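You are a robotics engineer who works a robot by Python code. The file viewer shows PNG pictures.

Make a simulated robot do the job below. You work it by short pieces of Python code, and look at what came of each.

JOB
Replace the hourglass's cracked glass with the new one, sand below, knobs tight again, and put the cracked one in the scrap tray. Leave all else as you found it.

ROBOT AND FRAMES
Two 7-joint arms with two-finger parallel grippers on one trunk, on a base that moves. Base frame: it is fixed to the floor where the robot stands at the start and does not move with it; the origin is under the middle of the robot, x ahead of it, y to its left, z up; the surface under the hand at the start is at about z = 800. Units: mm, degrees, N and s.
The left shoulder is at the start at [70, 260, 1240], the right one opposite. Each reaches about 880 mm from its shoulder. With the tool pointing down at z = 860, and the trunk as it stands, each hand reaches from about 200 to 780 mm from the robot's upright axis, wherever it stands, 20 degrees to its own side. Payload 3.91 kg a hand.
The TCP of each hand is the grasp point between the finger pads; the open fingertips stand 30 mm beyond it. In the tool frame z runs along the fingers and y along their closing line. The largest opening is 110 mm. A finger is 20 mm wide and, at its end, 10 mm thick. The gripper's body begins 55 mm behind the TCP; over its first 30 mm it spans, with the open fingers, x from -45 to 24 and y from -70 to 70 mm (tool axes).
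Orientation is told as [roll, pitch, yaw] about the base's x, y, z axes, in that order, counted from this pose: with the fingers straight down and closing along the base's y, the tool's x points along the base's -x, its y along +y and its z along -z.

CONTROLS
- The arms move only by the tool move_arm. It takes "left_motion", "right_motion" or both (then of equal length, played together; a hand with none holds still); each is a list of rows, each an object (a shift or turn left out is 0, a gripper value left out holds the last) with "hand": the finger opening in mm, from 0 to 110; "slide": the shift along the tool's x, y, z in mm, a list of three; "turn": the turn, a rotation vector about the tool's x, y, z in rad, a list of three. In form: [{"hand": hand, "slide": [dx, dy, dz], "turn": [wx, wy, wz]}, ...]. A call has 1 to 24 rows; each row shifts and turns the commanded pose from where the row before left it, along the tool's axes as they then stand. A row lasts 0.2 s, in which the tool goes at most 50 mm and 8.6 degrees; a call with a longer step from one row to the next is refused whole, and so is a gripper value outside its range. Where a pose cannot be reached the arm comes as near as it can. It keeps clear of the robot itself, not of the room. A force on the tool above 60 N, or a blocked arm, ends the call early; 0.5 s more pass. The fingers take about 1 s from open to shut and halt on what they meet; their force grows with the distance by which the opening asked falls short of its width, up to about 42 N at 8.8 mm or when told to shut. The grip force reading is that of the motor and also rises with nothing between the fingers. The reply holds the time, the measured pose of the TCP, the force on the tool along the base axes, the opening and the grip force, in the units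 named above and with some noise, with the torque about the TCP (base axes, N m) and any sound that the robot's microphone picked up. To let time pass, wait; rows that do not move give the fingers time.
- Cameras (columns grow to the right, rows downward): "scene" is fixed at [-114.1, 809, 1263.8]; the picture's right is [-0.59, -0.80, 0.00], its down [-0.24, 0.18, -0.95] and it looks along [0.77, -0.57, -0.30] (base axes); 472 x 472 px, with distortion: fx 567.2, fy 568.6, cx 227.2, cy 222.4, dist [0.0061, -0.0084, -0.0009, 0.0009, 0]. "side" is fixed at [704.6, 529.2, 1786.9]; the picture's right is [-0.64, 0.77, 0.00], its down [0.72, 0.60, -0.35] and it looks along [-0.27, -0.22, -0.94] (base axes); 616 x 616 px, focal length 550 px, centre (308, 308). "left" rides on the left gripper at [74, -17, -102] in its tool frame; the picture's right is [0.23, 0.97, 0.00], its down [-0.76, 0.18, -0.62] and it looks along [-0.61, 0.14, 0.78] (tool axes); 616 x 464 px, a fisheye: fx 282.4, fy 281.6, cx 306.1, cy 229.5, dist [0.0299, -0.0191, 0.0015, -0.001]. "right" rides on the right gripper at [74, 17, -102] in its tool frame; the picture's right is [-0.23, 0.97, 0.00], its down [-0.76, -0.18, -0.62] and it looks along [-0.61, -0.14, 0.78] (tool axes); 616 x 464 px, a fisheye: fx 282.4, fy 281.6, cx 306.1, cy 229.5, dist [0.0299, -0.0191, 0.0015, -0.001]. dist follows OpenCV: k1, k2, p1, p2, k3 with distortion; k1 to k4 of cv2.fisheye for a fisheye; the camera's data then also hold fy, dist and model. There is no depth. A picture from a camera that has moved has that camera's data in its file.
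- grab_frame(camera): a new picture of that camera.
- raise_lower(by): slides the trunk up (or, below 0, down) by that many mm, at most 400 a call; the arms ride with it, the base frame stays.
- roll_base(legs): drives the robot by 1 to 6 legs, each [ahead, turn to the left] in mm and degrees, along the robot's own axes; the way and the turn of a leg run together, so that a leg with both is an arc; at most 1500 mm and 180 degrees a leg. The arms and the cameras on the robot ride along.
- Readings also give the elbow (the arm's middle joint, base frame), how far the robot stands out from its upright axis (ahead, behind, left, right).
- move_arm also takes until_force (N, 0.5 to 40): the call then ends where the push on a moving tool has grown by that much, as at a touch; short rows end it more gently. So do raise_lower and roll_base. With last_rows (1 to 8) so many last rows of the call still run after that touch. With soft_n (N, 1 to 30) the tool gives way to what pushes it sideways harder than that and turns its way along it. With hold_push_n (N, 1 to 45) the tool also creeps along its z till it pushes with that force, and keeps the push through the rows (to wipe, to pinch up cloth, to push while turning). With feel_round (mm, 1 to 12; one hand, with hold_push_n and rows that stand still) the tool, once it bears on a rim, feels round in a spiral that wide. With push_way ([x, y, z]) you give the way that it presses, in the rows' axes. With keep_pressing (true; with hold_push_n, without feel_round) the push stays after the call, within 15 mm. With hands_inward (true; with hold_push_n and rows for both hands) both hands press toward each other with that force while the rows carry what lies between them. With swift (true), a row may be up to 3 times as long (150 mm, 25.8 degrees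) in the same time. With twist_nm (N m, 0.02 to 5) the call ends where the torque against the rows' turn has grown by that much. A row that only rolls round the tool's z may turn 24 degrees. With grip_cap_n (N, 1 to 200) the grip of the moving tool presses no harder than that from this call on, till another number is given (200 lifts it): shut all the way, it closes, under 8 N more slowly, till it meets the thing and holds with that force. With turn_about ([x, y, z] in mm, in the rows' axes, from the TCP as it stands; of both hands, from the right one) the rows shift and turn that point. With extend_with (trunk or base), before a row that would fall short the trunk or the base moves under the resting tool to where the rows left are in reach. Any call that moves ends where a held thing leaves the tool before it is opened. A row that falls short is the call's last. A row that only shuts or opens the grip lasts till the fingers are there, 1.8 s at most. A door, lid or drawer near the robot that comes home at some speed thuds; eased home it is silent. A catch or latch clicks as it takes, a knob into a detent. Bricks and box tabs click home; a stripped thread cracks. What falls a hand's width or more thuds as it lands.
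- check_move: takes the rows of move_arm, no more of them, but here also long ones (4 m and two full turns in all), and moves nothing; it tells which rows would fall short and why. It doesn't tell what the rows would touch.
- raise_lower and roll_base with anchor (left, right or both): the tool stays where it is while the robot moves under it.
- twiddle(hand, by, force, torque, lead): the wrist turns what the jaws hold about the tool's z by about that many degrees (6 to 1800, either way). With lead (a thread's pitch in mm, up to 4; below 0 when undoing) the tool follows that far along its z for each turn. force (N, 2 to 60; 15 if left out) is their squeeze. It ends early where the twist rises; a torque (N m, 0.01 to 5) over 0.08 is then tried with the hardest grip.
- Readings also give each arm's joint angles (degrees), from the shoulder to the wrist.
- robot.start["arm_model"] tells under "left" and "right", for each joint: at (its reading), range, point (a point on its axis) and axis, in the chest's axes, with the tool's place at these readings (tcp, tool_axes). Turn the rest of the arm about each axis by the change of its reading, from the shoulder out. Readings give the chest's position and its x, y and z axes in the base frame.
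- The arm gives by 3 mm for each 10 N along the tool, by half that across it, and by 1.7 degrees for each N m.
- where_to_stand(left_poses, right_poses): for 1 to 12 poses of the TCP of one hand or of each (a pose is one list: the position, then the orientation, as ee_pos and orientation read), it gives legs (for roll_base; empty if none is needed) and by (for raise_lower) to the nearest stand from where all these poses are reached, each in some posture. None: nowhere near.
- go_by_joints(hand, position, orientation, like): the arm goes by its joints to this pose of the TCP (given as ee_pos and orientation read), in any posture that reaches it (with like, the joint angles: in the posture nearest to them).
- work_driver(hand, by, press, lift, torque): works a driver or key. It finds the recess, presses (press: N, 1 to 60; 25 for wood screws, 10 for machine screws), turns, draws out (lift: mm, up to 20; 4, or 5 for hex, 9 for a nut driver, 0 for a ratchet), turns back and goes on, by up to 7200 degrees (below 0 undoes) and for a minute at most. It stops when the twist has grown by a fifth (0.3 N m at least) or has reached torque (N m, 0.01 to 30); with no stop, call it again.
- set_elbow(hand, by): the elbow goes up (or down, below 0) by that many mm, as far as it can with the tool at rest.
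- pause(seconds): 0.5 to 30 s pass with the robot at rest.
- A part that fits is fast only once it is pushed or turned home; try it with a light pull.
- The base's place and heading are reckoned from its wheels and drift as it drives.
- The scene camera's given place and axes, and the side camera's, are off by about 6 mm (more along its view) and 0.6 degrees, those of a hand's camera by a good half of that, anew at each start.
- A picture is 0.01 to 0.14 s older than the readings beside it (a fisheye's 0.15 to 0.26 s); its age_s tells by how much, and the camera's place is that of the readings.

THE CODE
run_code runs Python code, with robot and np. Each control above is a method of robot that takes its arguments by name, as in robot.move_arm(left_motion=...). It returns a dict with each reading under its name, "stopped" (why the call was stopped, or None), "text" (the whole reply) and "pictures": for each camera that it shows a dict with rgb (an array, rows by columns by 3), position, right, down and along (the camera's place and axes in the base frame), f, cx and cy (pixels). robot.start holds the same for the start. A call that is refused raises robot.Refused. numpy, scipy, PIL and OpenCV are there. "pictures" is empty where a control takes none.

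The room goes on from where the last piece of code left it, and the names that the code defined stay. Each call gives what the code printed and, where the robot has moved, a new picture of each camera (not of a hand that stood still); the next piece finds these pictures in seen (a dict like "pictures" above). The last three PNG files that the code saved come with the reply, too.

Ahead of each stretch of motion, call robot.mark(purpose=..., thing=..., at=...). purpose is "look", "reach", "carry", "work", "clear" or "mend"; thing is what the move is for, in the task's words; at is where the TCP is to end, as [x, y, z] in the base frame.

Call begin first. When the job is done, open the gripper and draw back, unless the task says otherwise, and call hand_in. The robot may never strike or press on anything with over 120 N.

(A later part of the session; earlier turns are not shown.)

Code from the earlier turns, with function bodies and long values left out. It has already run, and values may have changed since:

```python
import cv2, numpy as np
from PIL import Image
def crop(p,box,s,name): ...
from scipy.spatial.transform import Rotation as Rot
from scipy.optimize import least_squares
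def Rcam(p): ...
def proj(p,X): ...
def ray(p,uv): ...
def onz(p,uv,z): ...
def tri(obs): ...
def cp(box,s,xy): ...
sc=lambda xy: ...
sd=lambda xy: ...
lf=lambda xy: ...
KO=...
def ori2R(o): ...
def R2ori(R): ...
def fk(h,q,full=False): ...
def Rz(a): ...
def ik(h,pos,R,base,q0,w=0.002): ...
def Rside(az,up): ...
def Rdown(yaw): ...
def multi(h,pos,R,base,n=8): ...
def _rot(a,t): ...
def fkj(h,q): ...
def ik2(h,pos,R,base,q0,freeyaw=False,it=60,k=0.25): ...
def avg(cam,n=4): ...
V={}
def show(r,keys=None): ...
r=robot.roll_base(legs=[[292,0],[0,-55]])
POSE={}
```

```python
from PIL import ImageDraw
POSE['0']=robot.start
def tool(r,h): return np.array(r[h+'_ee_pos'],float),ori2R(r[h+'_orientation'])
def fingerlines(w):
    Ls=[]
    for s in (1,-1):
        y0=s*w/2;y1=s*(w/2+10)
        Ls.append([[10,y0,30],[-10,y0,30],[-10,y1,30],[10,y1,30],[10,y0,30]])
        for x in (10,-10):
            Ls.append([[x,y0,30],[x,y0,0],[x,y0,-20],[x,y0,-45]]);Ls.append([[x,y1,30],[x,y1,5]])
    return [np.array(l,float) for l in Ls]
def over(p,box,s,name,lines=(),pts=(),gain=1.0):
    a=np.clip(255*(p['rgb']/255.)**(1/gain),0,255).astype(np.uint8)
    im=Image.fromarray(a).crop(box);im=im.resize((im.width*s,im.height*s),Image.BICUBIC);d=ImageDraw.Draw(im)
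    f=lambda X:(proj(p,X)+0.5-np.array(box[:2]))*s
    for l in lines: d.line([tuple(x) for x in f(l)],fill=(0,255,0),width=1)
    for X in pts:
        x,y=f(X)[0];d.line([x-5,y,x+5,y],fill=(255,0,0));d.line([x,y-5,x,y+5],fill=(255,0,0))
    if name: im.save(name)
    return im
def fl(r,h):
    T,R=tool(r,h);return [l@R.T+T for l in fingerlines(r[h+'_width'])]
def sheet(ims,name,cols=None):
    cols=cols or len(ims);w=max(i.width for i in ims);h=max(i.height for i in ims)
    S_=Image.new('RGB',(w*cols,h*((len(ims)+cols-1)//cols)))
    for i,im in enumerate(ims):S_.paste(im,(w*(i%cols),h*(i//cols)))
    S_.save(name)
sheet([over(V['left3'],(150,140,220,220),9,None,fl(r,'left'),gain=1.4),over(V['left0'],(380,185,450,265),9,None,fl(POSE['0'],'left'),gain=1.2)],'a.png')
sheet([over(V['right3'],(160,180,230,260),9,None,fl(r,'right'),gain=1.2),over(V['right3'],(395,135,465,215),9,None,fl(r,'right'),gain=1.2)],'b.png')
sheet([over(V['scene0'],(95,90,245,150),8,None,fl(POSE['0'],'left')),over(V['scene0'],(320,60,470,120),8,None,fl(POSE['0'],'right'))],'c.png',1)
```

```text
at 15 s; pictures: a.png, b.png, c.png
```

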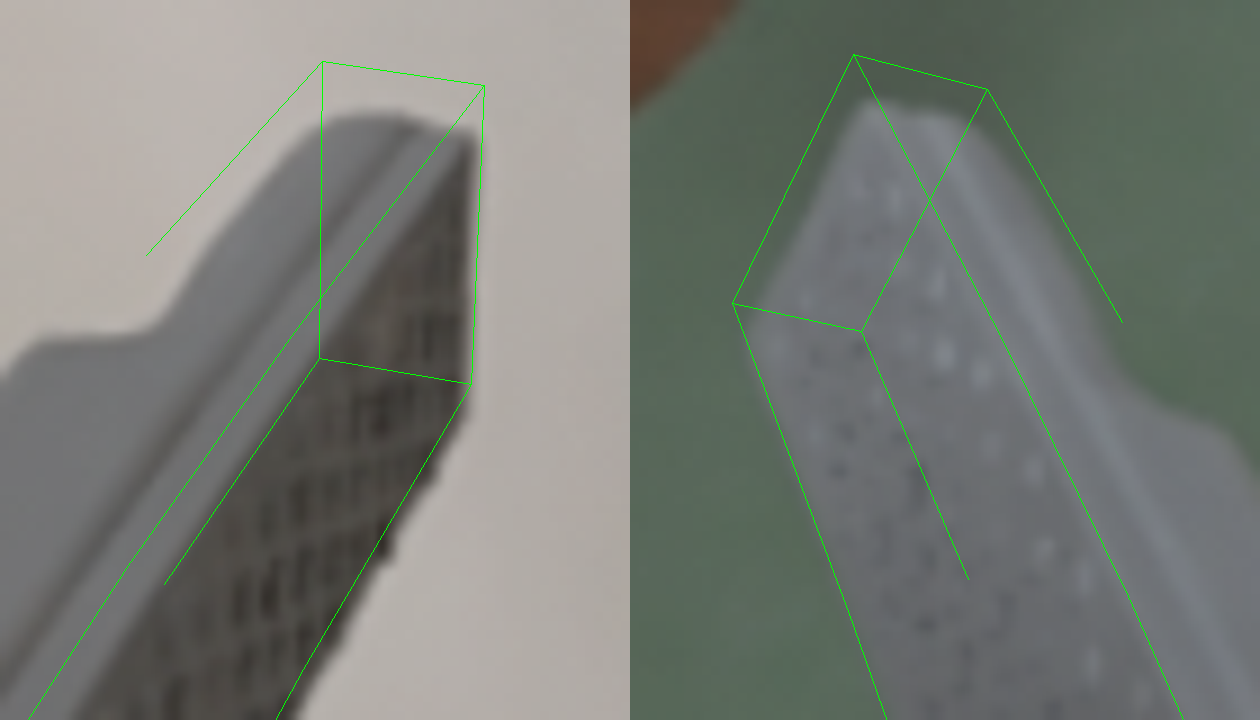

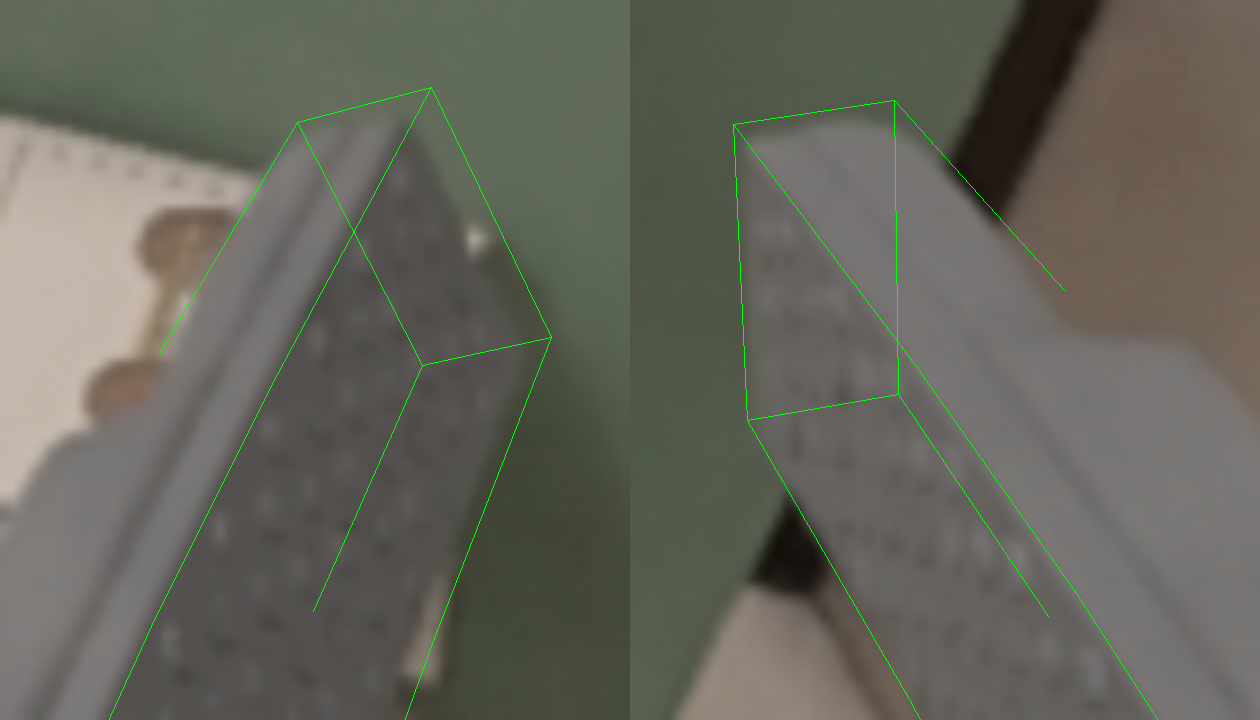

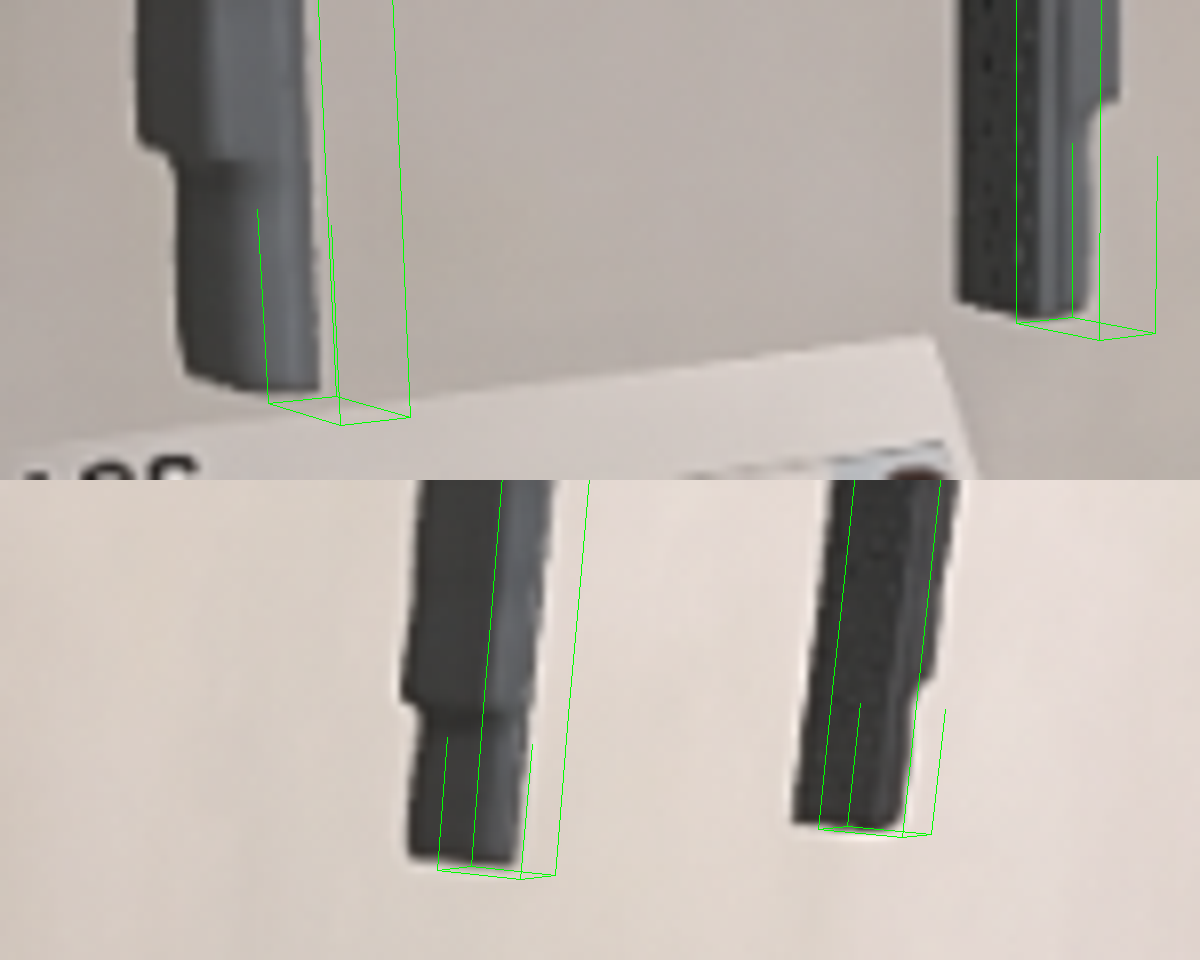

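```python
OBS=[]  # (view, point name or ('tool',posekey,hand,sx,sy), uv, sigma)
def ob(v,pt,box,s,xy,sig=0.6): OBS.append((v,pt,cp(box,s,xy),sig))
for v,pk in (('left3','3'),):
    ob(v,('tool',pk,'left',1,-1),(150,140),9,(479,136));ob(v,('tool',pk,'left',-1,-1),(150,140),9,(470,415),1)
    ob(v,('tool',pk,'left',1,1),(380,185),9,(236,100));ob(v,('tool',pk,'left',-1,1),(380,185),9,(118,325),1)
v,pk='right3','3'
ob(v,('tool',pk,'right',1,-1),(160,180),9,(403,112));ob(v,('tool',pk,'right',-1,-1),(160,180),9,(522,345),1)
ob(v,('tool',pk,'right',1,1),(395,135),9,(108,142));ob(v,('tool',pk,'right',-1,1),(395,135),9,(120,418),1)
ob('scene0',('tool','0','left',1,1),(95,90),8,(320,388),1);ob('scene0',('tool','0','left',-1,-1),(95,90),8,(955,301),1);ob('scene0',('tool','0','left',1,-1),(95,90),8,(1040,320),1)
ob('scene0',('tool','0','right',1,1),(320,60),8,(515,385),1);ob('scene0',('tool','0','right',-1,-1),(320,60),8,(793,342),1);ob('scene0',('tool','0','right',1,-1),(320,60),8,(875,349),1)
for k,(a,b,c) in zip('ABC',KO.values()):
    ob('scene0',k,(20,240),5,a);ob('side0',k,(350,335),7,b);ob('left0',k,(285,80),7,c)
for k,a,b in zip('ABC',[(225,437),(268,226),(115,968)],[(297,1010),(157,692),(537,765)]):
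    ob('left3',k,(255,60),8,a);ob('right3',k,(215,40),7,b)
ob('scene0','ntop',(255,190),8,(308,150),1);ob('side0','ntop',(70,240),5,(180,265));ob('right0','ntop',(310,150),9,(372,675),1)
ob('scene0','nsand',(255,190),8,(290,585));ob('side0','nsand',(70,240),5,(288,383));ob('right0','nsand',(310,150),9,(308,345));ob('left0','nsand',(40,150),9,(478,270))
ob('scene0','waist',(20,240),5,(402,588));ob('left3','waist',(250,55),5,(690,492))
def mini(v,uv,half=14,s=10,gain=1.2):
    x,y=int(round(uv[0]))-half,int(round(uv[1]))-half
    im=over(V[v],(x,y,x+2*half,y+2*half),s,None,gain=gain);d=ImageDraw.Draw(im);d.text((2,2),f'{v} ({x},{y})',fill=(255,255,0));return im
cand={'tc_r':[460,-130,800],'tc_l':[302,893,800],'card_r':[771,56,800],'card_l':[735,477,800]}
ims=[]
for n,X in cand.items():
    for v in ['scene0','side0','left0','right0','right3','left3']:
        uv=proj(V[v],X)[0];H,W=V[v]['rgb'].shape[:2]
        if 5<uv[0]<W-5 and 5<uv[1]<H-5: ims.append(mini(v,uv));ImageDraw.Draw(ims[-1]).text((2,14),n,fill=(255,255,0))
sheet(ims,'a.png',5);print(len(ims))
sheet([over(V['side3'],(425,285,485,350),10,None,fl(r,'left'),gain=1.5),over(V['side2'],(470,105,545,180),9,None,gain=1.4)],'b.png')
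sheet([over(V['scene3'],(150,255,220,305),9,None,fl(r,'left'),gain=1.5),over(V['scene3'],(150,360,220,410),9,None,fl(r,'left'),gain=1.5),over(V['scene3'],(45,0,115,50),9,None,fl(r,'right'),gain=1.5),over(V['scene3'],(105,0,175,50),9,None,fl(r,'right'),gain=1.5)],'c.png',2)
```

```text
19
at 15 s; pictures: a.png, b.png, c.png
```

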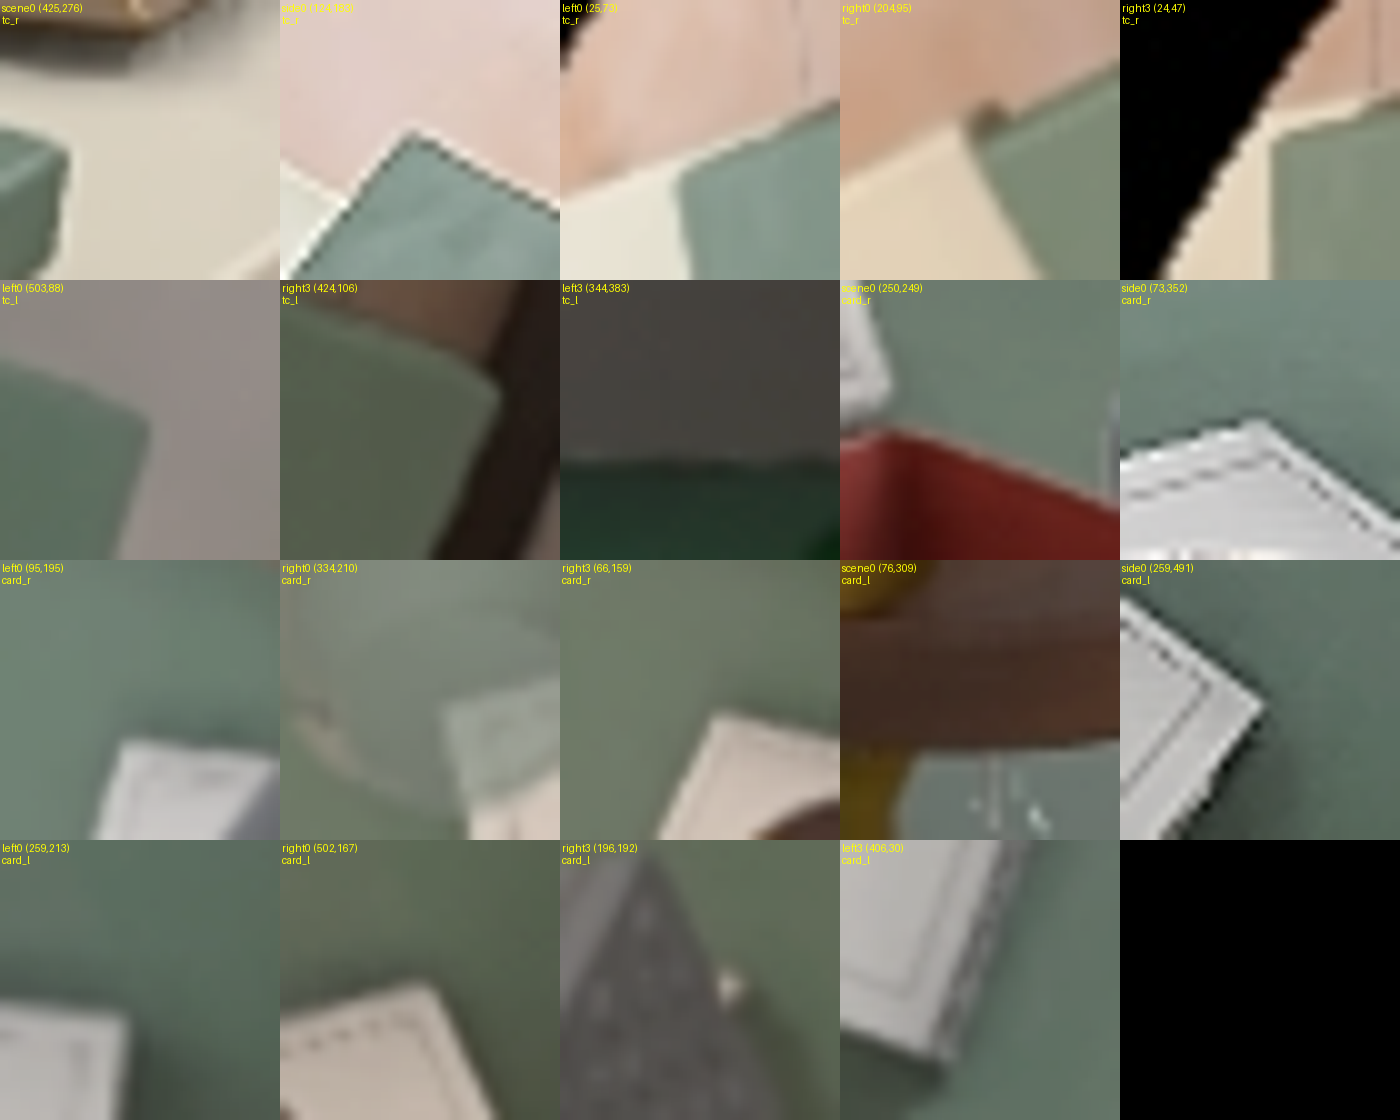

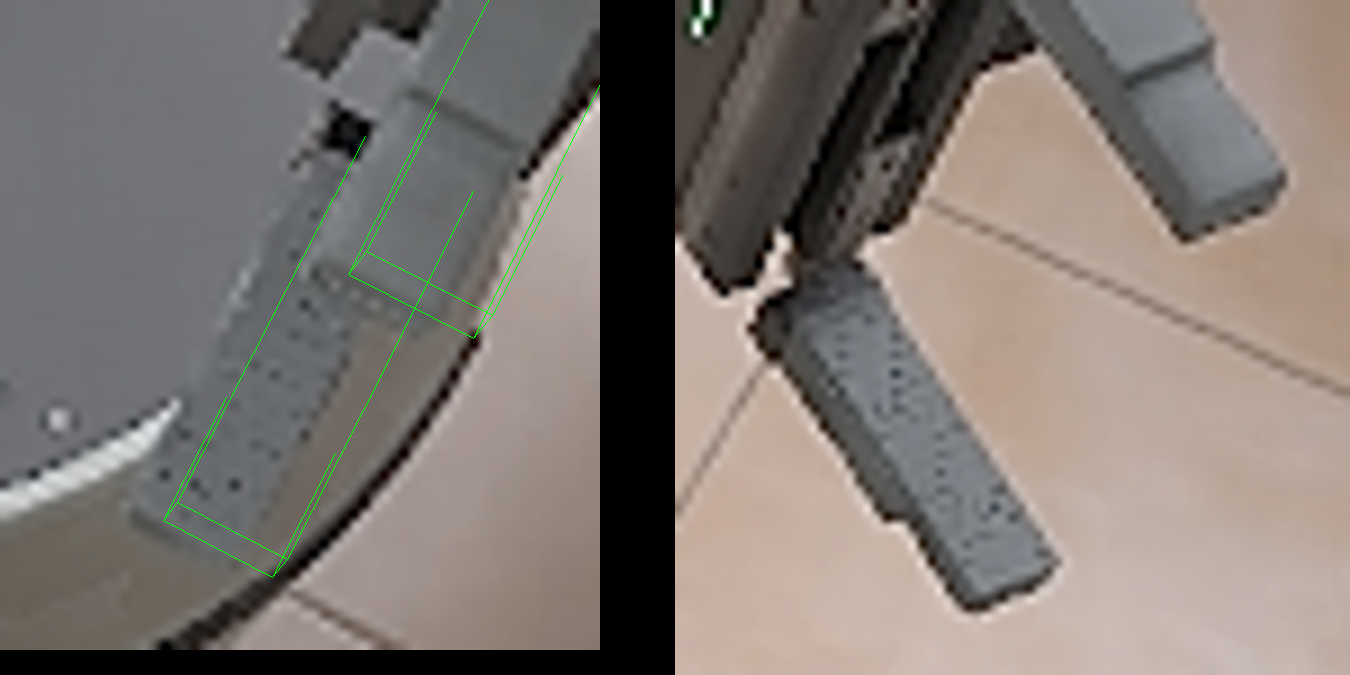

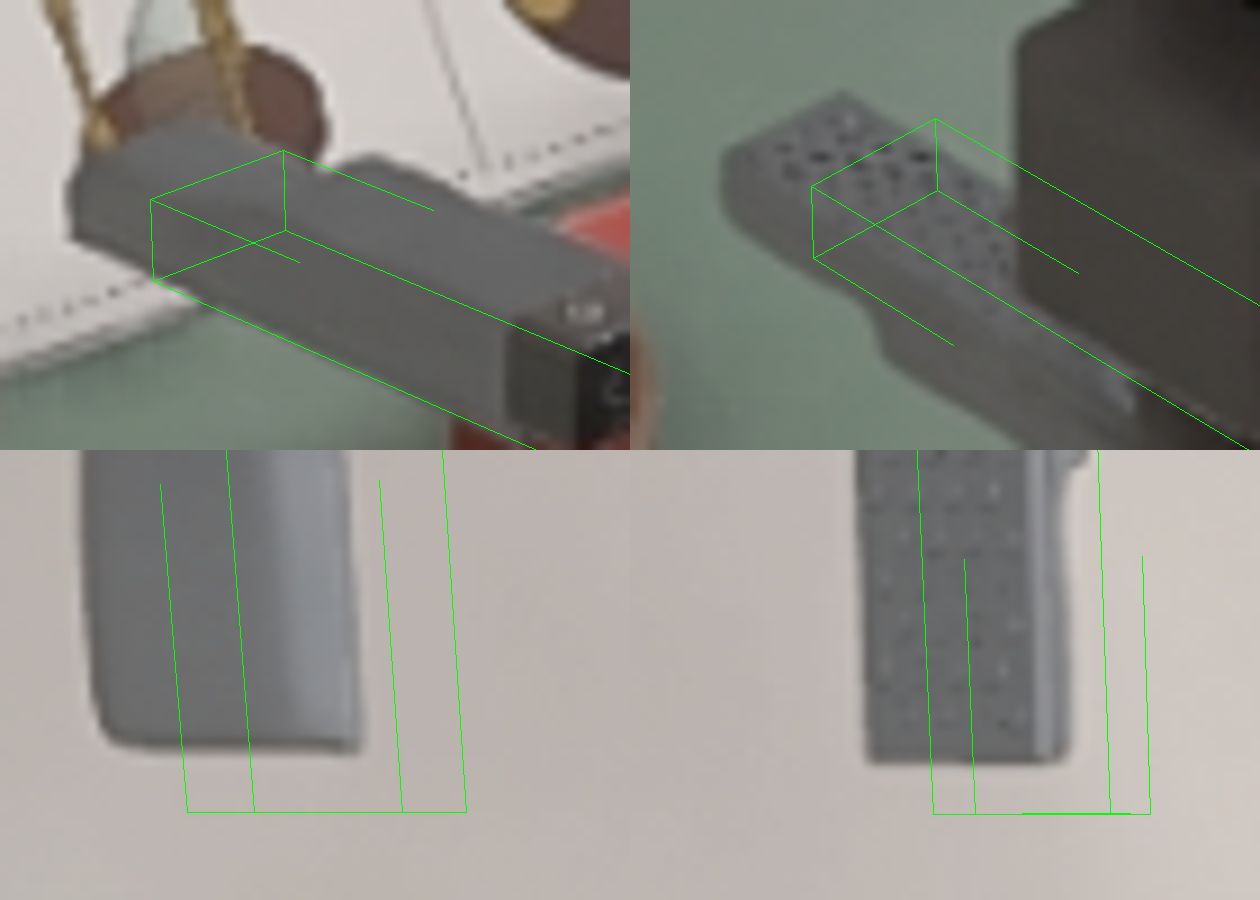

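```python
ob('scene3',('tool','3','left',-1,-1),(150,255),9,(72,238),0.8);ob('scene3',('tool','3','left',-1,1),(150,360),9,(94,153),0.8);ob('scene3',('tool','3','left',1,1),(150,360),9,(215,90),0.8)
ob('scene3',('tool','3','right',1,1),(45,0),9,(360,302),1);ob('scene3',('tool','3','right',-1,-1),(105,0),9,(238,313),1);ob('scene3',('tool','3','right',1,-1),(105,0),9,(406,313),1)
ob('side3',('tool','3','left',1,1),(425,285),10,(138,500),1);ob('side3',('tool','3','left',-1,1),(425,285),10,(248,555),1)
for v,n,b,xy in [('scene0','tc_r',(425,276),(72,152)),('side0','tc_r',(124,183),(133,128)),('left0','tc_r',(25,73),(115,180)),('right0','tc_r',(204,95),(136,152)),('right3','tc_r',(24,47),(150,138)),
 ('left0','tc_l',(503,88),(153,143)),('right3','tc_l',(424,106),(225,110)),
 ('scene0','card_r',(250,249),(53,108)),('side0','card_r',(73,352),(140,137)),('left0','card_r',(95,195),(123,178)),('right0','card_r',(334,210),(161,145)),('right3','card_r',(66,159),(156,150)),
 ('side0','card_l',(259,491),(147,146)),('left0','card_l',(259,213),(130,178)),('right0','card_l',(502,167),(150,141)),('left3','card_l',(406,30),(88,215))]:
    ob(v,n,b,10,xy,0.7)
def W0(x,X):  # start frame -> working frame
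    return Rz(x[26])@X+np.array([x[24],x[25],0])
def camfix(v,x,p=None):
    p=dict(V[v] if p is None else p);kind=v.rstrip('0123456789_abcdefghij') if False else [k for k in ('scene','side','left','right') if v.startswith(k)][0]
    i={'scene':0,'side':6,'left':12,'right':18}[kind];R=Rcam(p)
    pos=p['position']+R.T@x[i:i+3];R=Rot.from_rotvec(np.radians(x[i+3:i+6])).as_matrix()@R
    if kind in('scene','side') or v in('left0','right0'):
        pos=W0(x,pos);R=R@Rz(x[26]).T
    p['position']=pos;p['right'],p['down'],p['along']=R;return p
XC=np.zeros(29);PT={}
def ba(verbose=True):
    global XC,PT
    names=sorted({o[1] for o in OBS if isinstance(o[1],str)})
    for n in names:
        if n not in PT: PT[n]=tri([(camfix(o[0],XC),o[2]) for o in OBS if o[1]==n])[0]
    pkeys=sorted({o[0] for o in OBS if o[0][0] in 'lr'})
    sig=np.r_[[4,4,7,.4,.4,.4]*2,[2.2,2.2,3.5,.25,.25,.25]*2,15,15,2,0.7,0.5]
    def res(z):
        x=z[:29];pts=dict(zip(names,z[29:].reshape(-1,3)));cams={v:camfix(v,x) for v in {o[0] for o in OBS}};out=[]
        for v,pt,uv,s in OBS:
            if isinstance(pt,str):X=pts[pt]
            else:
                _,pk,h,sx,sy=pt;T,R=tool(POSE[pk],h);X=T+R@np.array([sx*(9.5+x[27]),sy*POSE[pk][h+'_width']/2,30+x[28]])
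                if pk=='0':X=W0(x,X)
            out.append((proj(cams[v],X)[0]-uv)/s)
        ex=[(pts['A'][2]-pts['B'][2])/0.3,(pts['A'][2]-pts['C'][2])/0.3,(pts['tc_r'][2]-pts['tc_l'][2])/1]
        return np.r_[np.concatenate(out),x/sig,ex]
    s=least_squares(res,np.r_[XC,np.concatenate([PT[n] for n in names])],loss='soft_l1',f_scale=2)
    XC=s.x[:29];PT.update(zip(names,s.x[29:].reshape(-1,3)));cov=np.sqrt(np.diag(np.linalg.inv(s.jac.T@s.jac)))
    if verbose:
        print(XC[:24].reshape(4,6),XC[24:]);print('rms',np.sqrt(np.mean(s.fun**2)))
        for i,n in enumerate(names):print(n,PT[n],cov[29+3*i:32+3*i])
        for o,e in zip(OBS,s.fun[:2*len(OBS)].reshape(-1,2)):
            if np.abs(e).max()>1.8:print('  big',o[0],o[1],e*o[3])
ba()
K=np.array([PT[k] for k in 'ABC']);cen=K.mean(0);print(cen,np.linalg.norm(K-cen,axis=1),np.degrees(np.arctan2(*(K-cen).T[[1,0]])))
```

```text
[[ 3.67 -4.2  13.48  0.39 -0.56  0.5 ]
 [ 1.37 -0.74  8.37  0.18  0.15 -0.  ]
 [-1.66 -2.02  1.01 -0.09 -0.45 -0.38]
 [ 0.52 -1.59  2.25  0.26 -0.14 -0.05]] [-2.95  3.35  0.73 -0.22 -0.33]
rms 0.5917773015811036
A [511.6  571.4  992.33] [0.8  0.58 0.39]
B [446.7  517.76 992.26] [0.74 0.47 0.38]
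C [432.96 600.9  992.45] [0.64 0.51 0.4 ]
card_l [725.12 489.95 805.6 ] [1.64 1.18 1.48]
card_r [766.67  73.13 806.01] [2.17 1.81 1.92]
nsand [654.77  73.   835.27] [1.97 1.47 1.7 ]
ntop [654.57  72.62 947.99] [2.02 1.71 1.91]
tc_l [285.02 909.34 798.19] [1.51 2.38 2.21]
tc_r [ 461.1  -121.42  798.15] [2.27 1.81 2.01]
waist [464.53 563.38 888.38] [1.3  0.67 0.81]
  big scene0 A [-0.27 -1.08]
[463.75 563.35 992.34] [48.52 48.68 48.56] [   9.55 -110.51  129.36]
at 15 s; pictures: none, as the robot has not moved
```

```python
def circ(c,rad,z,n=72): 
    t=np.linspace(0,2*np.pi,n);return np.c_[c[0]+rad*np.cos(t),c[1]+rad*np.sin(t),np.full(n,z)]
def rz(p,uv,c):
    "radius and height of a silhouette point about the upright axis c"
    d=ray(p,uv);o=p['position'];t=((np.array(c[:2])-o[:2])@d[:2])/(d[:2]@d[:2]);X=o+t*d
    return np.array([np.linalg.norm(X[:2]-c[:2]),X[2]])
def oncyl(p,uv,c,rad):
    d=ray(p,uv);o=p['position'];a=d[:2]@d[:2];w=o[:2]-c[:2];b=2*w@d[:2];cq=w@w-rad**2;t=(-b-np.sqrt(b*b-4*a*cq))/2/a;return o+t*d
L3=camfix('left3',XC);q=lambda xy:cp((255,60),8,xy)
for n,xy in [('B',(195,240)),('A',(177,442)),('C',(56,978)),('B',(292,120)),('B',(245,333)),('C',(130,874)),('C',(100,1062)),('B',(440,150)),('B',(400,360)),('A',(365,383)),('A',(330,528))]: print(n,rz(L3,q(xy),PT[n]))
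for xy in [(490,55),(590,80),(250,1103),(365,1128)]: print('plate',rz(L3,q(xy),cen))
for xy in [(400,500),(572,560),(350,700),(520,770)]: print('plate front',oncyl(L3,q(xy),cen,60.5))
q=lambda xy:cp((250,55),5,xy)
for xy in [(350,548),(400,575),(470,590),(540,583),(600,560),(660,520),(400,283),(470,280),(540,298),(600,345),(650,405),(780,650),(850,688),(920,697),(800,418),(880,408),(950,425)]: print('glass',rz(L3,q(xy),cen))
for xy in [(420,178),(460,187),(490,215),(440,262),(475,258),(650,258),(640,303)]: print('post B',rz(L3,q(xy),PT['B']))
ls=[circ(cen,60.5,977),circ(cen,60.5,963),circ(cen,60.5,812),circ(cen,60.5,798)]+[circ(PT[k],10.5,z) for k in 'ABC' for z in (977,992.3)]
over(L3,(250,55,510,245),5,'a.png',ls);over(camfix('scene0',XC),(20,240,190,460),5,'b.png',ls);over(camfix('right3',XC),(215,80,320,200),8,'c.png',ls);
```

```text
B [  2.76 998.77]
A [  2.21 998.9 ]
C [  2.27 998.99]
B [ 10.55 992.24]
B [ 10.77 992.22]
C [ 10.66 993.04]
C [ 10.65 992.43]
B [ 10.69 978.01]
B [ 10.29 977.15]
A [ 10.44 976.47]
A [  9.51 976.86]
plate [ 60.66 973.86]
plate [ 60.55 962.98]
plate [ 60.67 975.18]
plate [ 61.07 962.01]
plate front [414.35 528.43 975.93]
plate front [413.29 529.98 960.23]
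plate front [406.23 544.6  976.45]
plate front [405.35 547.56 960.39]
glass [ 25.09 950.42]
glass [ 28.03 940.33]
glass [ 27.97 926.79]
glass [ 23.75 913.76]
glass [ 16.83 903.04]
glass [  6.51 893.  ]
glass [ 24.51 952.29]
glass [ 28.13 940.19]
glass [ 28.2  926.89]
glass [ 22.71 913.52]
glass [ 14.32 900.88]
glass [ 25.21 861.98]
glass [ 29.06 844.53]
glass [ 27.11 827.41]
glass [ 20.24 870.62]
glass [ 27.12 854.84]
glass [ 28.58 838.52]
post B [  5.98 958.03]
post B [  6.16 951.66]
post B [  3.06 945.98]
post B [  6.21 951.78]
post B [  4.21 946.57]
post B [  3.44 919.16]
post B [  4.12 918.72]
at 15 s; pictures: a.png, b.png, c.png
```

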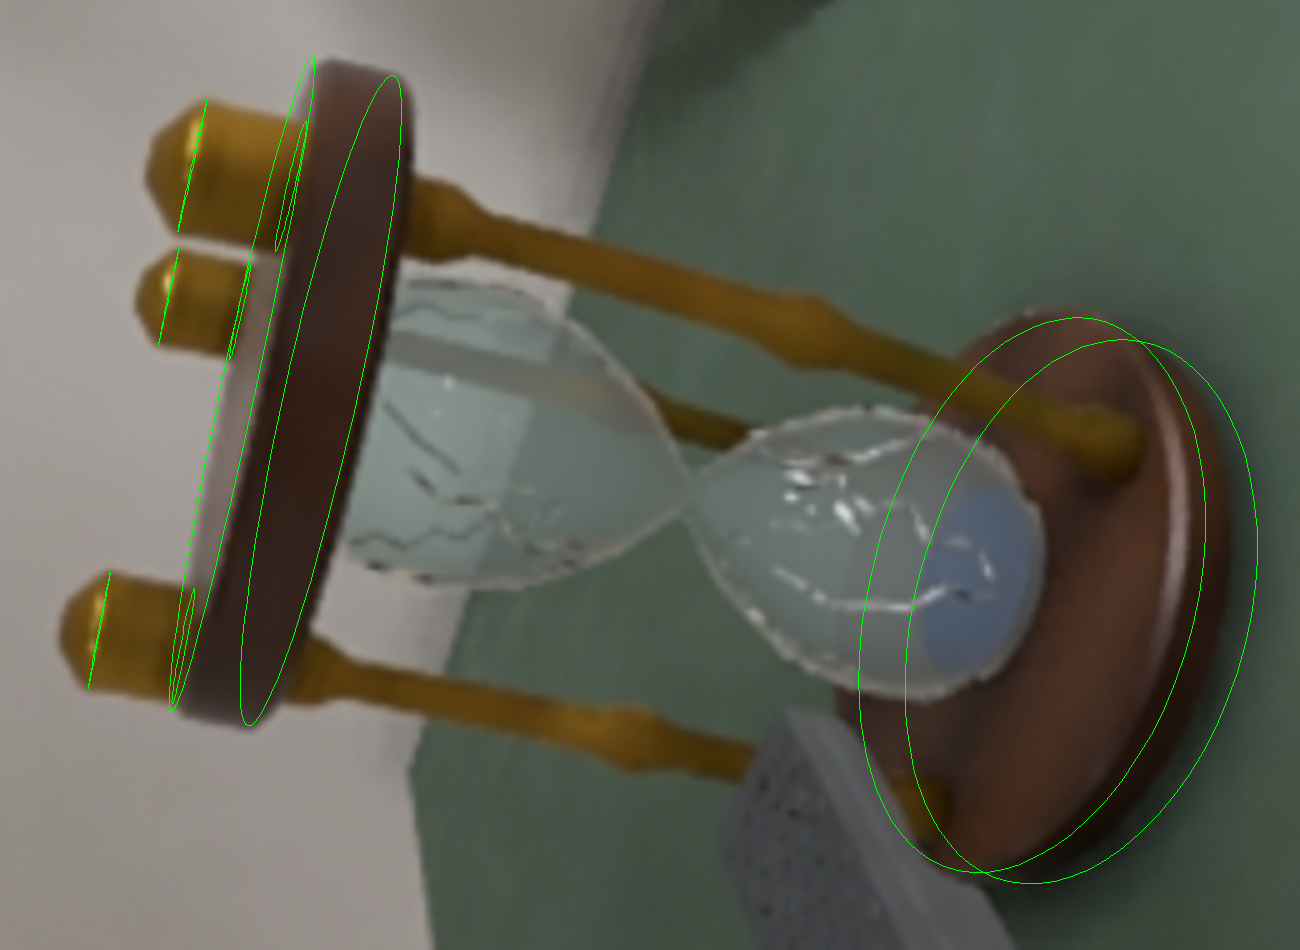

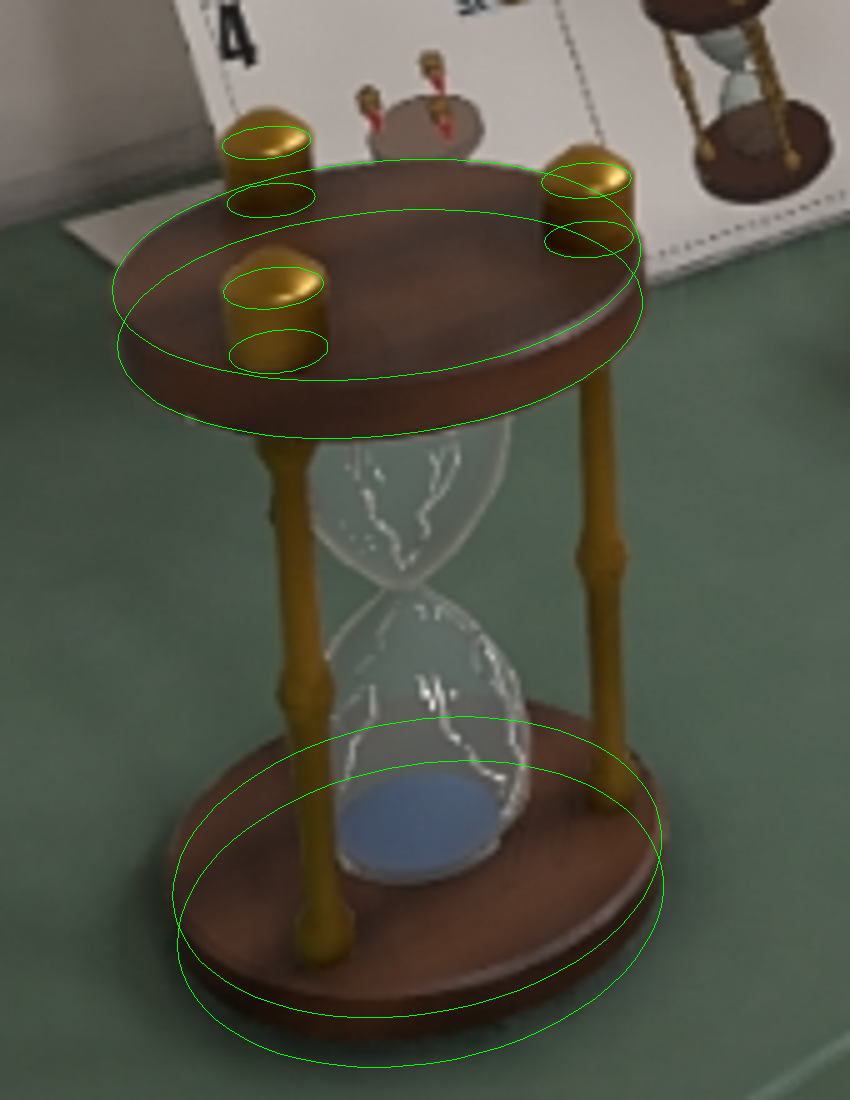

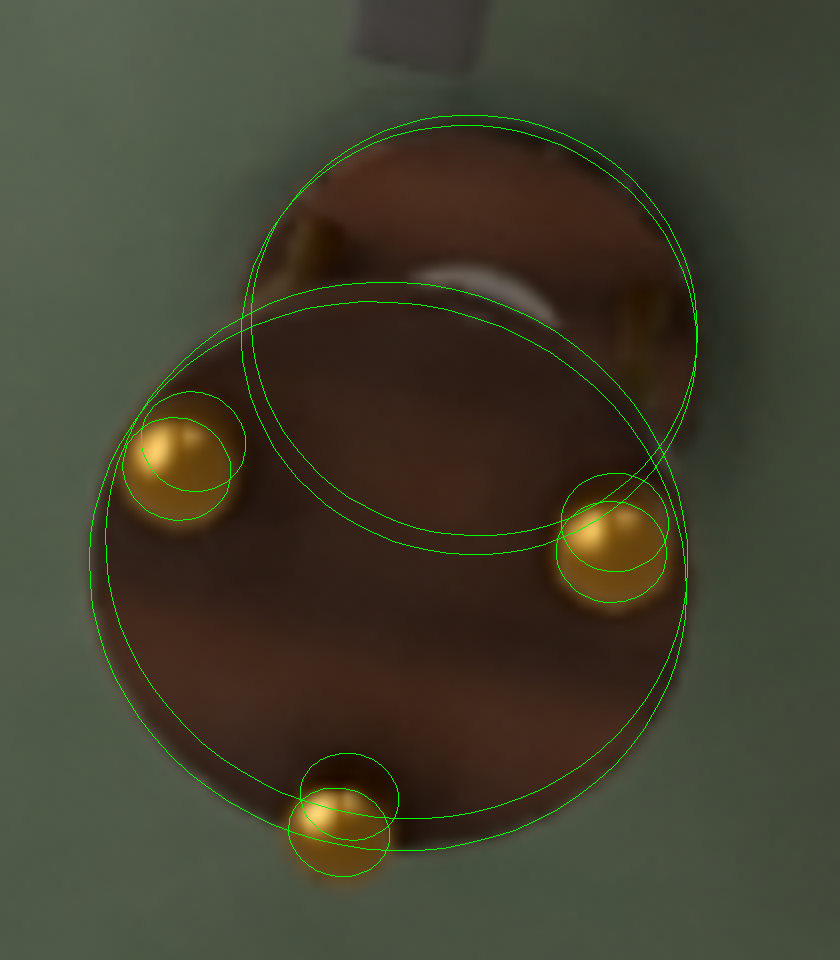

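```python
from scipy.spatial.transform import Slerp
g=robot.grab_frame(camera='side');print(g.keys())
def meas(n=6):
    rs=[robot.grab_frame(camera='side') for i in range(n)]
    out={}
    for h in('left','right'):
        out[h+'_ee_pos']=np.mean([x[h+'_ee_pos'] for x in rs],0)
        out[h+'_orientation']=R2ori(Rot.from_matrix([ori2R(x[h+'_orientation']) for x in rs]).mean().as_matrix())
        for k in('_ft_force','_wrist_torque','_width','_gripper_force','_joint angles'):out[h+k]=np.mean([x[h+k] for x in rs],0)
    return out
def path(T0,R0_,way,R1=None,n=None,w0=None,w1=None,blend=25,vmax=42,wspan=(0,1),rspan=(0,1),ease=True):
    "absolute poses along a rounded polyline, eased at both ends"
    pts=[np.array(T0,float)]+[np.array(w,float) for w in way]
    dense=[pts[0]]
    for i in range(1,len(pts)-1):
        a,b,c=pts[i-1],pts[i],pts[i+1];bl=blend[i-1] if hasattr(blend,'__len__') else blend
        d=min(bl,0.5*np.linalg.norm(b-a) if i>1 else 0.95*np.linalg.norm(b-a),0.5*np.linalg.norm(c-b) if i<len(pts)-2 else 0.95*np.linalg.norm(c-b))
        p0=b+(a-b)/np.linalg.norm(a-b)*d;p1=b+(c-b)/np.linalg.norm(c-b)*d
        for t in np.linspace(0,1,12):dense.append((1-t)**2*p0+2*t*(1-t)*b+t*t*p1)
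    dense.append(pts[-1]);dense=np.array(dense);s=np.r_[0,np.cumsum(np.linalg.norm(np.diff(dense,axis=0),axis=1)+1e-9)]
    R1=R0_ if R1 is None else R1;rv=Rot.from_matrix(R0_.T@R1).as_rotvec()
    def prof(n):
        v=np.ones(n)
        if ease and n>=4:
            k=min(3,n//2);ramp=np.arange(1,k+1)/(k+1);v[:k]*=ramp;v[-k:]*=ramp[::-1]
        return np.cumsum(v)/v.sum()
    if n is None:
        n=2
        while np.diff(np.r_[0,prof(n)]).max()*max(s[-1]/vmax,np.degrees(np.linalg.norm(rv))/8.4/(rspan[1]-rspan[0]))>1:n+=1
    out=[]
    for f in prof(n):
        T=np.array([np.interp(f*s[-1],s,dense[:,j]) for j in range(3)])
        fr=np.clip((f-rspan[0])/(rspan[1]-rspan[0]),0,1)
        w=None if w1 is None else (w1 if w0 is None else w0+(w1-w0)*np.clip((f-wspan[0])/(wspan[1]-wspan[0]),0,1))
        out.append((T,R0_@Rot.from_rotvec(rv*fr).as_matrix(),w))
    return out
def rows(T,R,poses):
    out=[]
    for T1,R1,w in poses:
        row={'slide':[float(x) for x in R.T@(T1-T)],'turn':[float(x) for x in Rot.from_matrix(R.T@R1).as_rotvec()]}
        if w is not None:row['hand']=float(w)
        out.append(row);T,R=T1,R1
    return out
CMD={}
def sync(h,m=None):
    CMD[h]=tool(m or meas(),h)
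def play(left=None,right=None,check=False,**kw):
    a={}
    if left:a['left_motion']=rows(*CMD['left'],left)
    if right:a['right_motion']=rows(*CMD['right'],right)
    if check:
        print(robot.check_move(**a)['text']);return
    r=robot.move_arm(**a,**kw)
    for h,p in(('left',left),('right',right)):
        if p:CMD[h]=(p[-1][0],p[-1][1])
    return r
if 'left_ee_pos' in g:
    m=meas();print(m);sync('left',m);sync('right',m)
```

```text
dict_keys(['stopped', 'text', 'taken', 'pictures'])
at 15 s; pictures: none, as the robot has not moved
```

```python
for h in('left','right'):
    for i in range(4):
        p=robot.grab_frame(camera=h)['pictures'][h];print(h,p['position'],np.round(p['along'],4).tolist())
for k,pk in (('left0','0'),('right0','0'),('left3','3'),('right3','3')):
    h=k[:-1];T,R=tool(POSE[pk],h);print(k,R.T@(V[k]['position']-T),np.round(Rcam(V[k])@R,4).tolist())
print(g['taken'],g['text'])
```

```text
left [233.2 441.5 987.8] [0.6682, 0.7306, -0.1407]
left [233.2 441.5 987.8] [0.6682, 0.7306, -0.1407]
left [233.2 441.5 987.8] [0.6682, 0.7306, -0.1407]
left [233.2 441.5 987.8] [0.6682, 0.7306, -0.1407]
right [ 271.9  556.6 1397.2] [0.5747, 0.2412, -0.7821]
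right [ 271.9  556.6 1397.2] [0.5747, 0.2412, -0.7821]
right [ 271.9  556.6 1397.2] [0.5747, 0.2412, -0.7821]
right [ 271.9  556.6 1397.2] [0.5747, 0.2412, -0.7821]
left0 [  73.1   -16.12 -102.83] [[0.2267, 0.974, 0.0018], [-0.7615, 0.1784, -0.6231], [-0.6072, 0.1399, 0.7821]]
right0 [  75.5    16.62 -101.93] [[-0.228, 0.9737, -0.0013], [-0.7619, -0.1792, -0.6223], [-0.6062, -0.1409, 0.7827]]
left3 [  72.04  -16.   -100.91] [[0.2279, 0.9737, -0.0016], [-0.7621, 0.1774, -0.6226], [-0.606, 0.1431, 0.7825]]
right3 [  72.44   16.49 -103.  ] [[-0.2248, 0.9744, 0.0006], [-0.7621, -0.1755, -0.6232], [-0.6072, -0.1406, 0.782]]
 taken
at 15 s; pictures: none, as the robot has not moved
```

```python
print({k:v['position'] for k,v in seen.items()})
r2=robot.pause(seconds=0.5)
for h in('left','right'):
    p=robot.grab_frame(camera=h)['pictures'][h];print(h,p['position'],np.round(p['along'],4).tolist(),r2[h+'_ee_pos'],r2[h+'_orientation'],r[h+'_ee_pos'],r2[h+'_ft_force'],r2[h+'_wrist_torque'])
```

```text
{'scene': array([-114.1,  809. , 1263.8]), 'right': array([ 271.9,  556.6, 1397.2]), 'left': array([233.2, 441.5, 987.8]), 'side': array([ 704.6,  529.2, 1786.9])}
left [233.4 441.5 987.9] [0.6676, 0.7312, -0.1405] [320.4, 529.8, 972.1] [-90.1, -0.1, 99.9] [320.4, 529.7, 972.1] [-0.2, -0.6, 0.3] [0.0, -0.01, -0.02]
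right [ 271.9  556.5 1397.2] [0.5747, 0.2418, -0.7819] [340.4, 585.6, 1294.2] [0.0, 0.0, 36.0] [340.3, 585.6, 1294.2] [0.0, 0.5, -0.1] [-0.02, -0.01, 0.0]
at 16 s; pictures: scene, side
```

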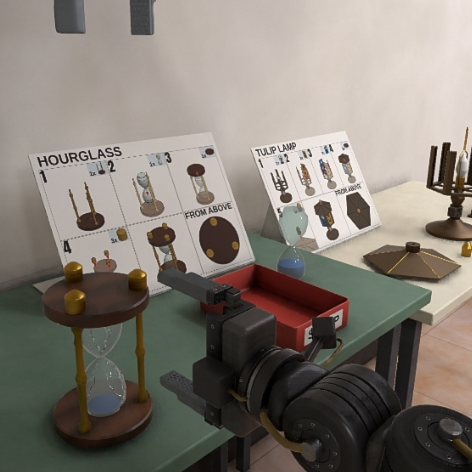

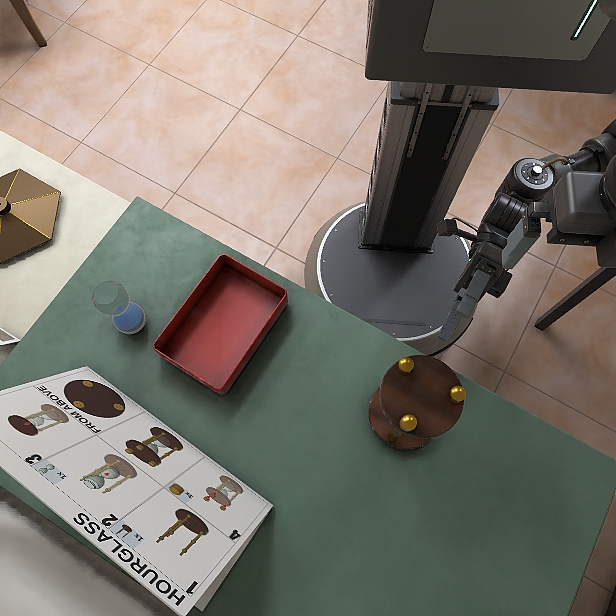

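```python
def Mnom(h):
    s=1 if h=='left' else -1;a=0.2269*s;b=np.sqrt(1-a*a);c=0.6228;d=np.sqrt(1-c*c)
    return np.array([[a,b,0],[-b*d,a*d,-c],[-b*c,a*c,d]]),np.array([74.,-17*s,-102])
def camtool(p,h):
    M,o=Mnom(h);R=Rcam(p).T@M;return p['position']-R@o,R
def posefrom(pk,r):
    d={}
    for h in('left','right'):
        if h+pk in V:
            T,R=camtool(V[h+pk],h);d[h+'_ee_pos']=T;d[h+'_orientation']=R2ori(R);print(pk,h,'cam-derived minus reading',T-r[h+'_ee_pos'])
        else: d[h+'_ee_pos']=r[h+'_ee_pos'];d[h+'_orientation']=r[h+'_orientation']
        d[h+'_width']=r[h+'_width']
    POSE[pk]=d
posefrom('0',robot.start);posefrom('3',r)
ba()
K=np.array([PT[k] for k in 'ABC']);cen=K.mean(0);print(cen,np.linalg.norm(K-cen,axis=1),np.degrees(np.arctan2(*(K-cen).T[[1,0]])))
L3=camfix('left3',XC);q=lambda xy:cp((255,60),8,xy)
for xy in [(400,500),(572,560),(350,700),(520,770)]: print('plate front',oncyl(L3,q(xy),cen,61))
for h in('left','right'):sync(h,r2)
u=np.array([np.cos(np.radians(9.5)),np.sin(np.radians(9.5)),0])
```

```text
0 left cam-derived minus reading [0.98 0.7  0.86]
0 right cam-derived minus reading [-1.55 -0.32 -0.11]
3 left cam-derived minus reading [ 0.77  2.05 -1.22]
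3 right cam-derived minus reading [1.57 0.61 1.04]
[[ 3.72 -2.91 10.12  0.33 -0.48  0.32]
 [ 1.11  0.61  7.45  0.22  0.16 -0.01]
 [-0.73 -1.25  3.17 -0.11 -0.41 -0.36]
 [ 0.1   0.28  3.03  0.19 -0.3  -0.04]] [-2.53  3.73  0.78 -0.23  0.03]
rms 0.5469944245737485
A [513.21 573.41 991.31] [0.79 0.58 0.38]
B [448.19 519.6  991.23] [0.74 0.48 0.38]
C [434.39 602.89 991.42] [0.63 0.51 0.4 ]
card_l [726.89 492.19 804.64] [1.64 1.18 1.47]
card_r [768.98  75.01 805.17] [2.16 1.82 1.93]
nsand [657.03  74.57 834.24] [1.95 1.47 1.67]
ntop [656.8   74.12 947.38] [2.01 1.7  1.9 ]
tc_l [285.69 912.16 795.82] [1.5  2.38 2.22]
tc_r [ 463.39 -121.26  795.83] [2.26 1.84 2.02]
waist [466.39 565.7  886.91] [1.3  0.67 0.82]
[465.26 565.3  991.32] [48.62 48.78 48.64] [   9.6  -110.48  129.4 ]
plate front [415.31 530.3  974.73]
plate front [414.25 531.86 959.03]
plate front [407.23 546.51 975.25]
plate front [406.36 549.47 959.19]
at 16 s; pictures: none, as the robot has not moved
```

```python
def syncc(h):
    p=robot.grab_frame(camera=h)['pictures'][h];CMD[h]=camtool(p,h);return CMD[h]
syncc('left');syncc('right')
RL=Rside(9.5,-1);HOLD=np.r_[cen[:2],967.0]-65*u
RK=Rdown(-110.5)
pr=path(*CMD['right'],[[PT['A'][0],PT['A'][1],1070]],RK,w0=110,w1=38)
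n=len(pr);print(n)
pl=path(*CMD['left'],[HOLD-45*u,HOLD],RL,n=n,w0=110,w1=38,wspan=(0,0.6),rspan=(0,0.4))
play(pl,pr,check=True)
```

```text
21
every row is in reach
at 16 s; pictures: scene, side
```

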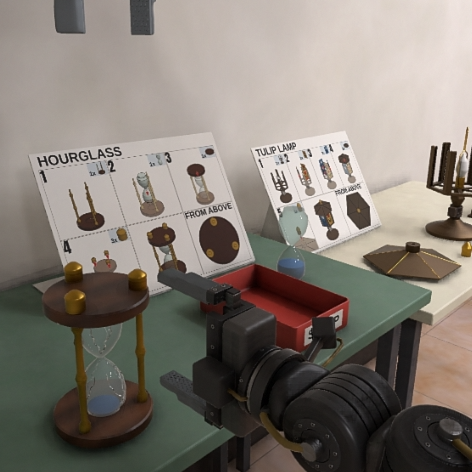

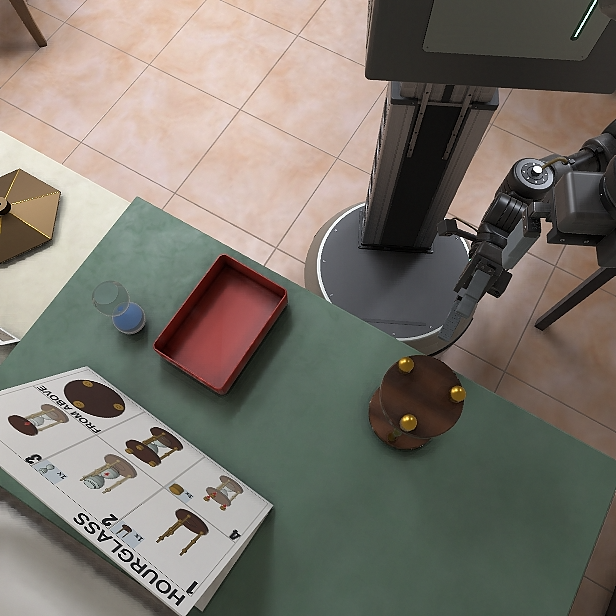

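```python
robot.mark(purpose='reach',thing='hourglass top plate and first knob',at=[float(x) for x in HOLD])
r=play(pl,pr);print(r['text'])
for c in ('scene','side','left','right'): V[c+'4']=avg(c)
posefrom('4',r);print(CMD['left'][0],POSE['4']['left_ee_pos'],CMD['right'][0],POSE['4']['right_ee_pos'])
```

```text
time: 20.4
left_ee_pos: [402.3, 553.0, 967.6]
left_orientation: [-90.1, -0.1, 99.5]
left_ft_force: [0.4, -0.2, 0.0]
left_wrist_torque: [0.01, 0.0, 0.0]
left_width: 38.2
left_gripper_force: 0.1
left_joint angles: [5.1, 8.5, -57.7, 100.2, 31.2, -9.2, 94.6]
left_elbow: [-81.8, 595.1, 962.6]
right_ee_pos: [512.9, 574.5, 1068.6]
right_orientation: [-0.3, -0.2, -110.5]
right_ft_force: [-0.2, -0.3, 0.0]
right_wrist_torque: [-0.01, 0.0, 0.01]
right_width: 38.0
right_gripper_force: 0.1
right_joint angles: [100.2, 4.2, -112.3, 73.5, -72.1, 16.1, -53.7]
right_elbow: [505.6, 343.5, 1392.0]
left joints allow a turn about the tool's z of: [290.0, -90.0]
right joints allow a turn about the tool's z of: [230.0, -140.0]
trunk travel left (down, up): [-848.0, 92.0]
robot x, y, heading: [-5.8, 288.4, 36.1]
stands out: [684.0, 284.0, 357.0, 336.0]
chest position: [-7.5, 291.8, 1337.6]
chest axes: [[0.8092, 0.5875, -0.0002], [-0.5875, 0.8092, -0.0002], [0.0001, 0.0002, 1.0]]
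4 left cam-derived minus reading [-1.79  2.16  1.34]
4 right cam-derived minus reading [ 0.17 -1.56  0.51]
[401.16 554.57 967.  ] [400.51 555.16 968.94] [ 513.21  573.41 1070.  ] [ 513.07  572.94 1069.11]
at 20 s; pictures: scene, right, left, side
```

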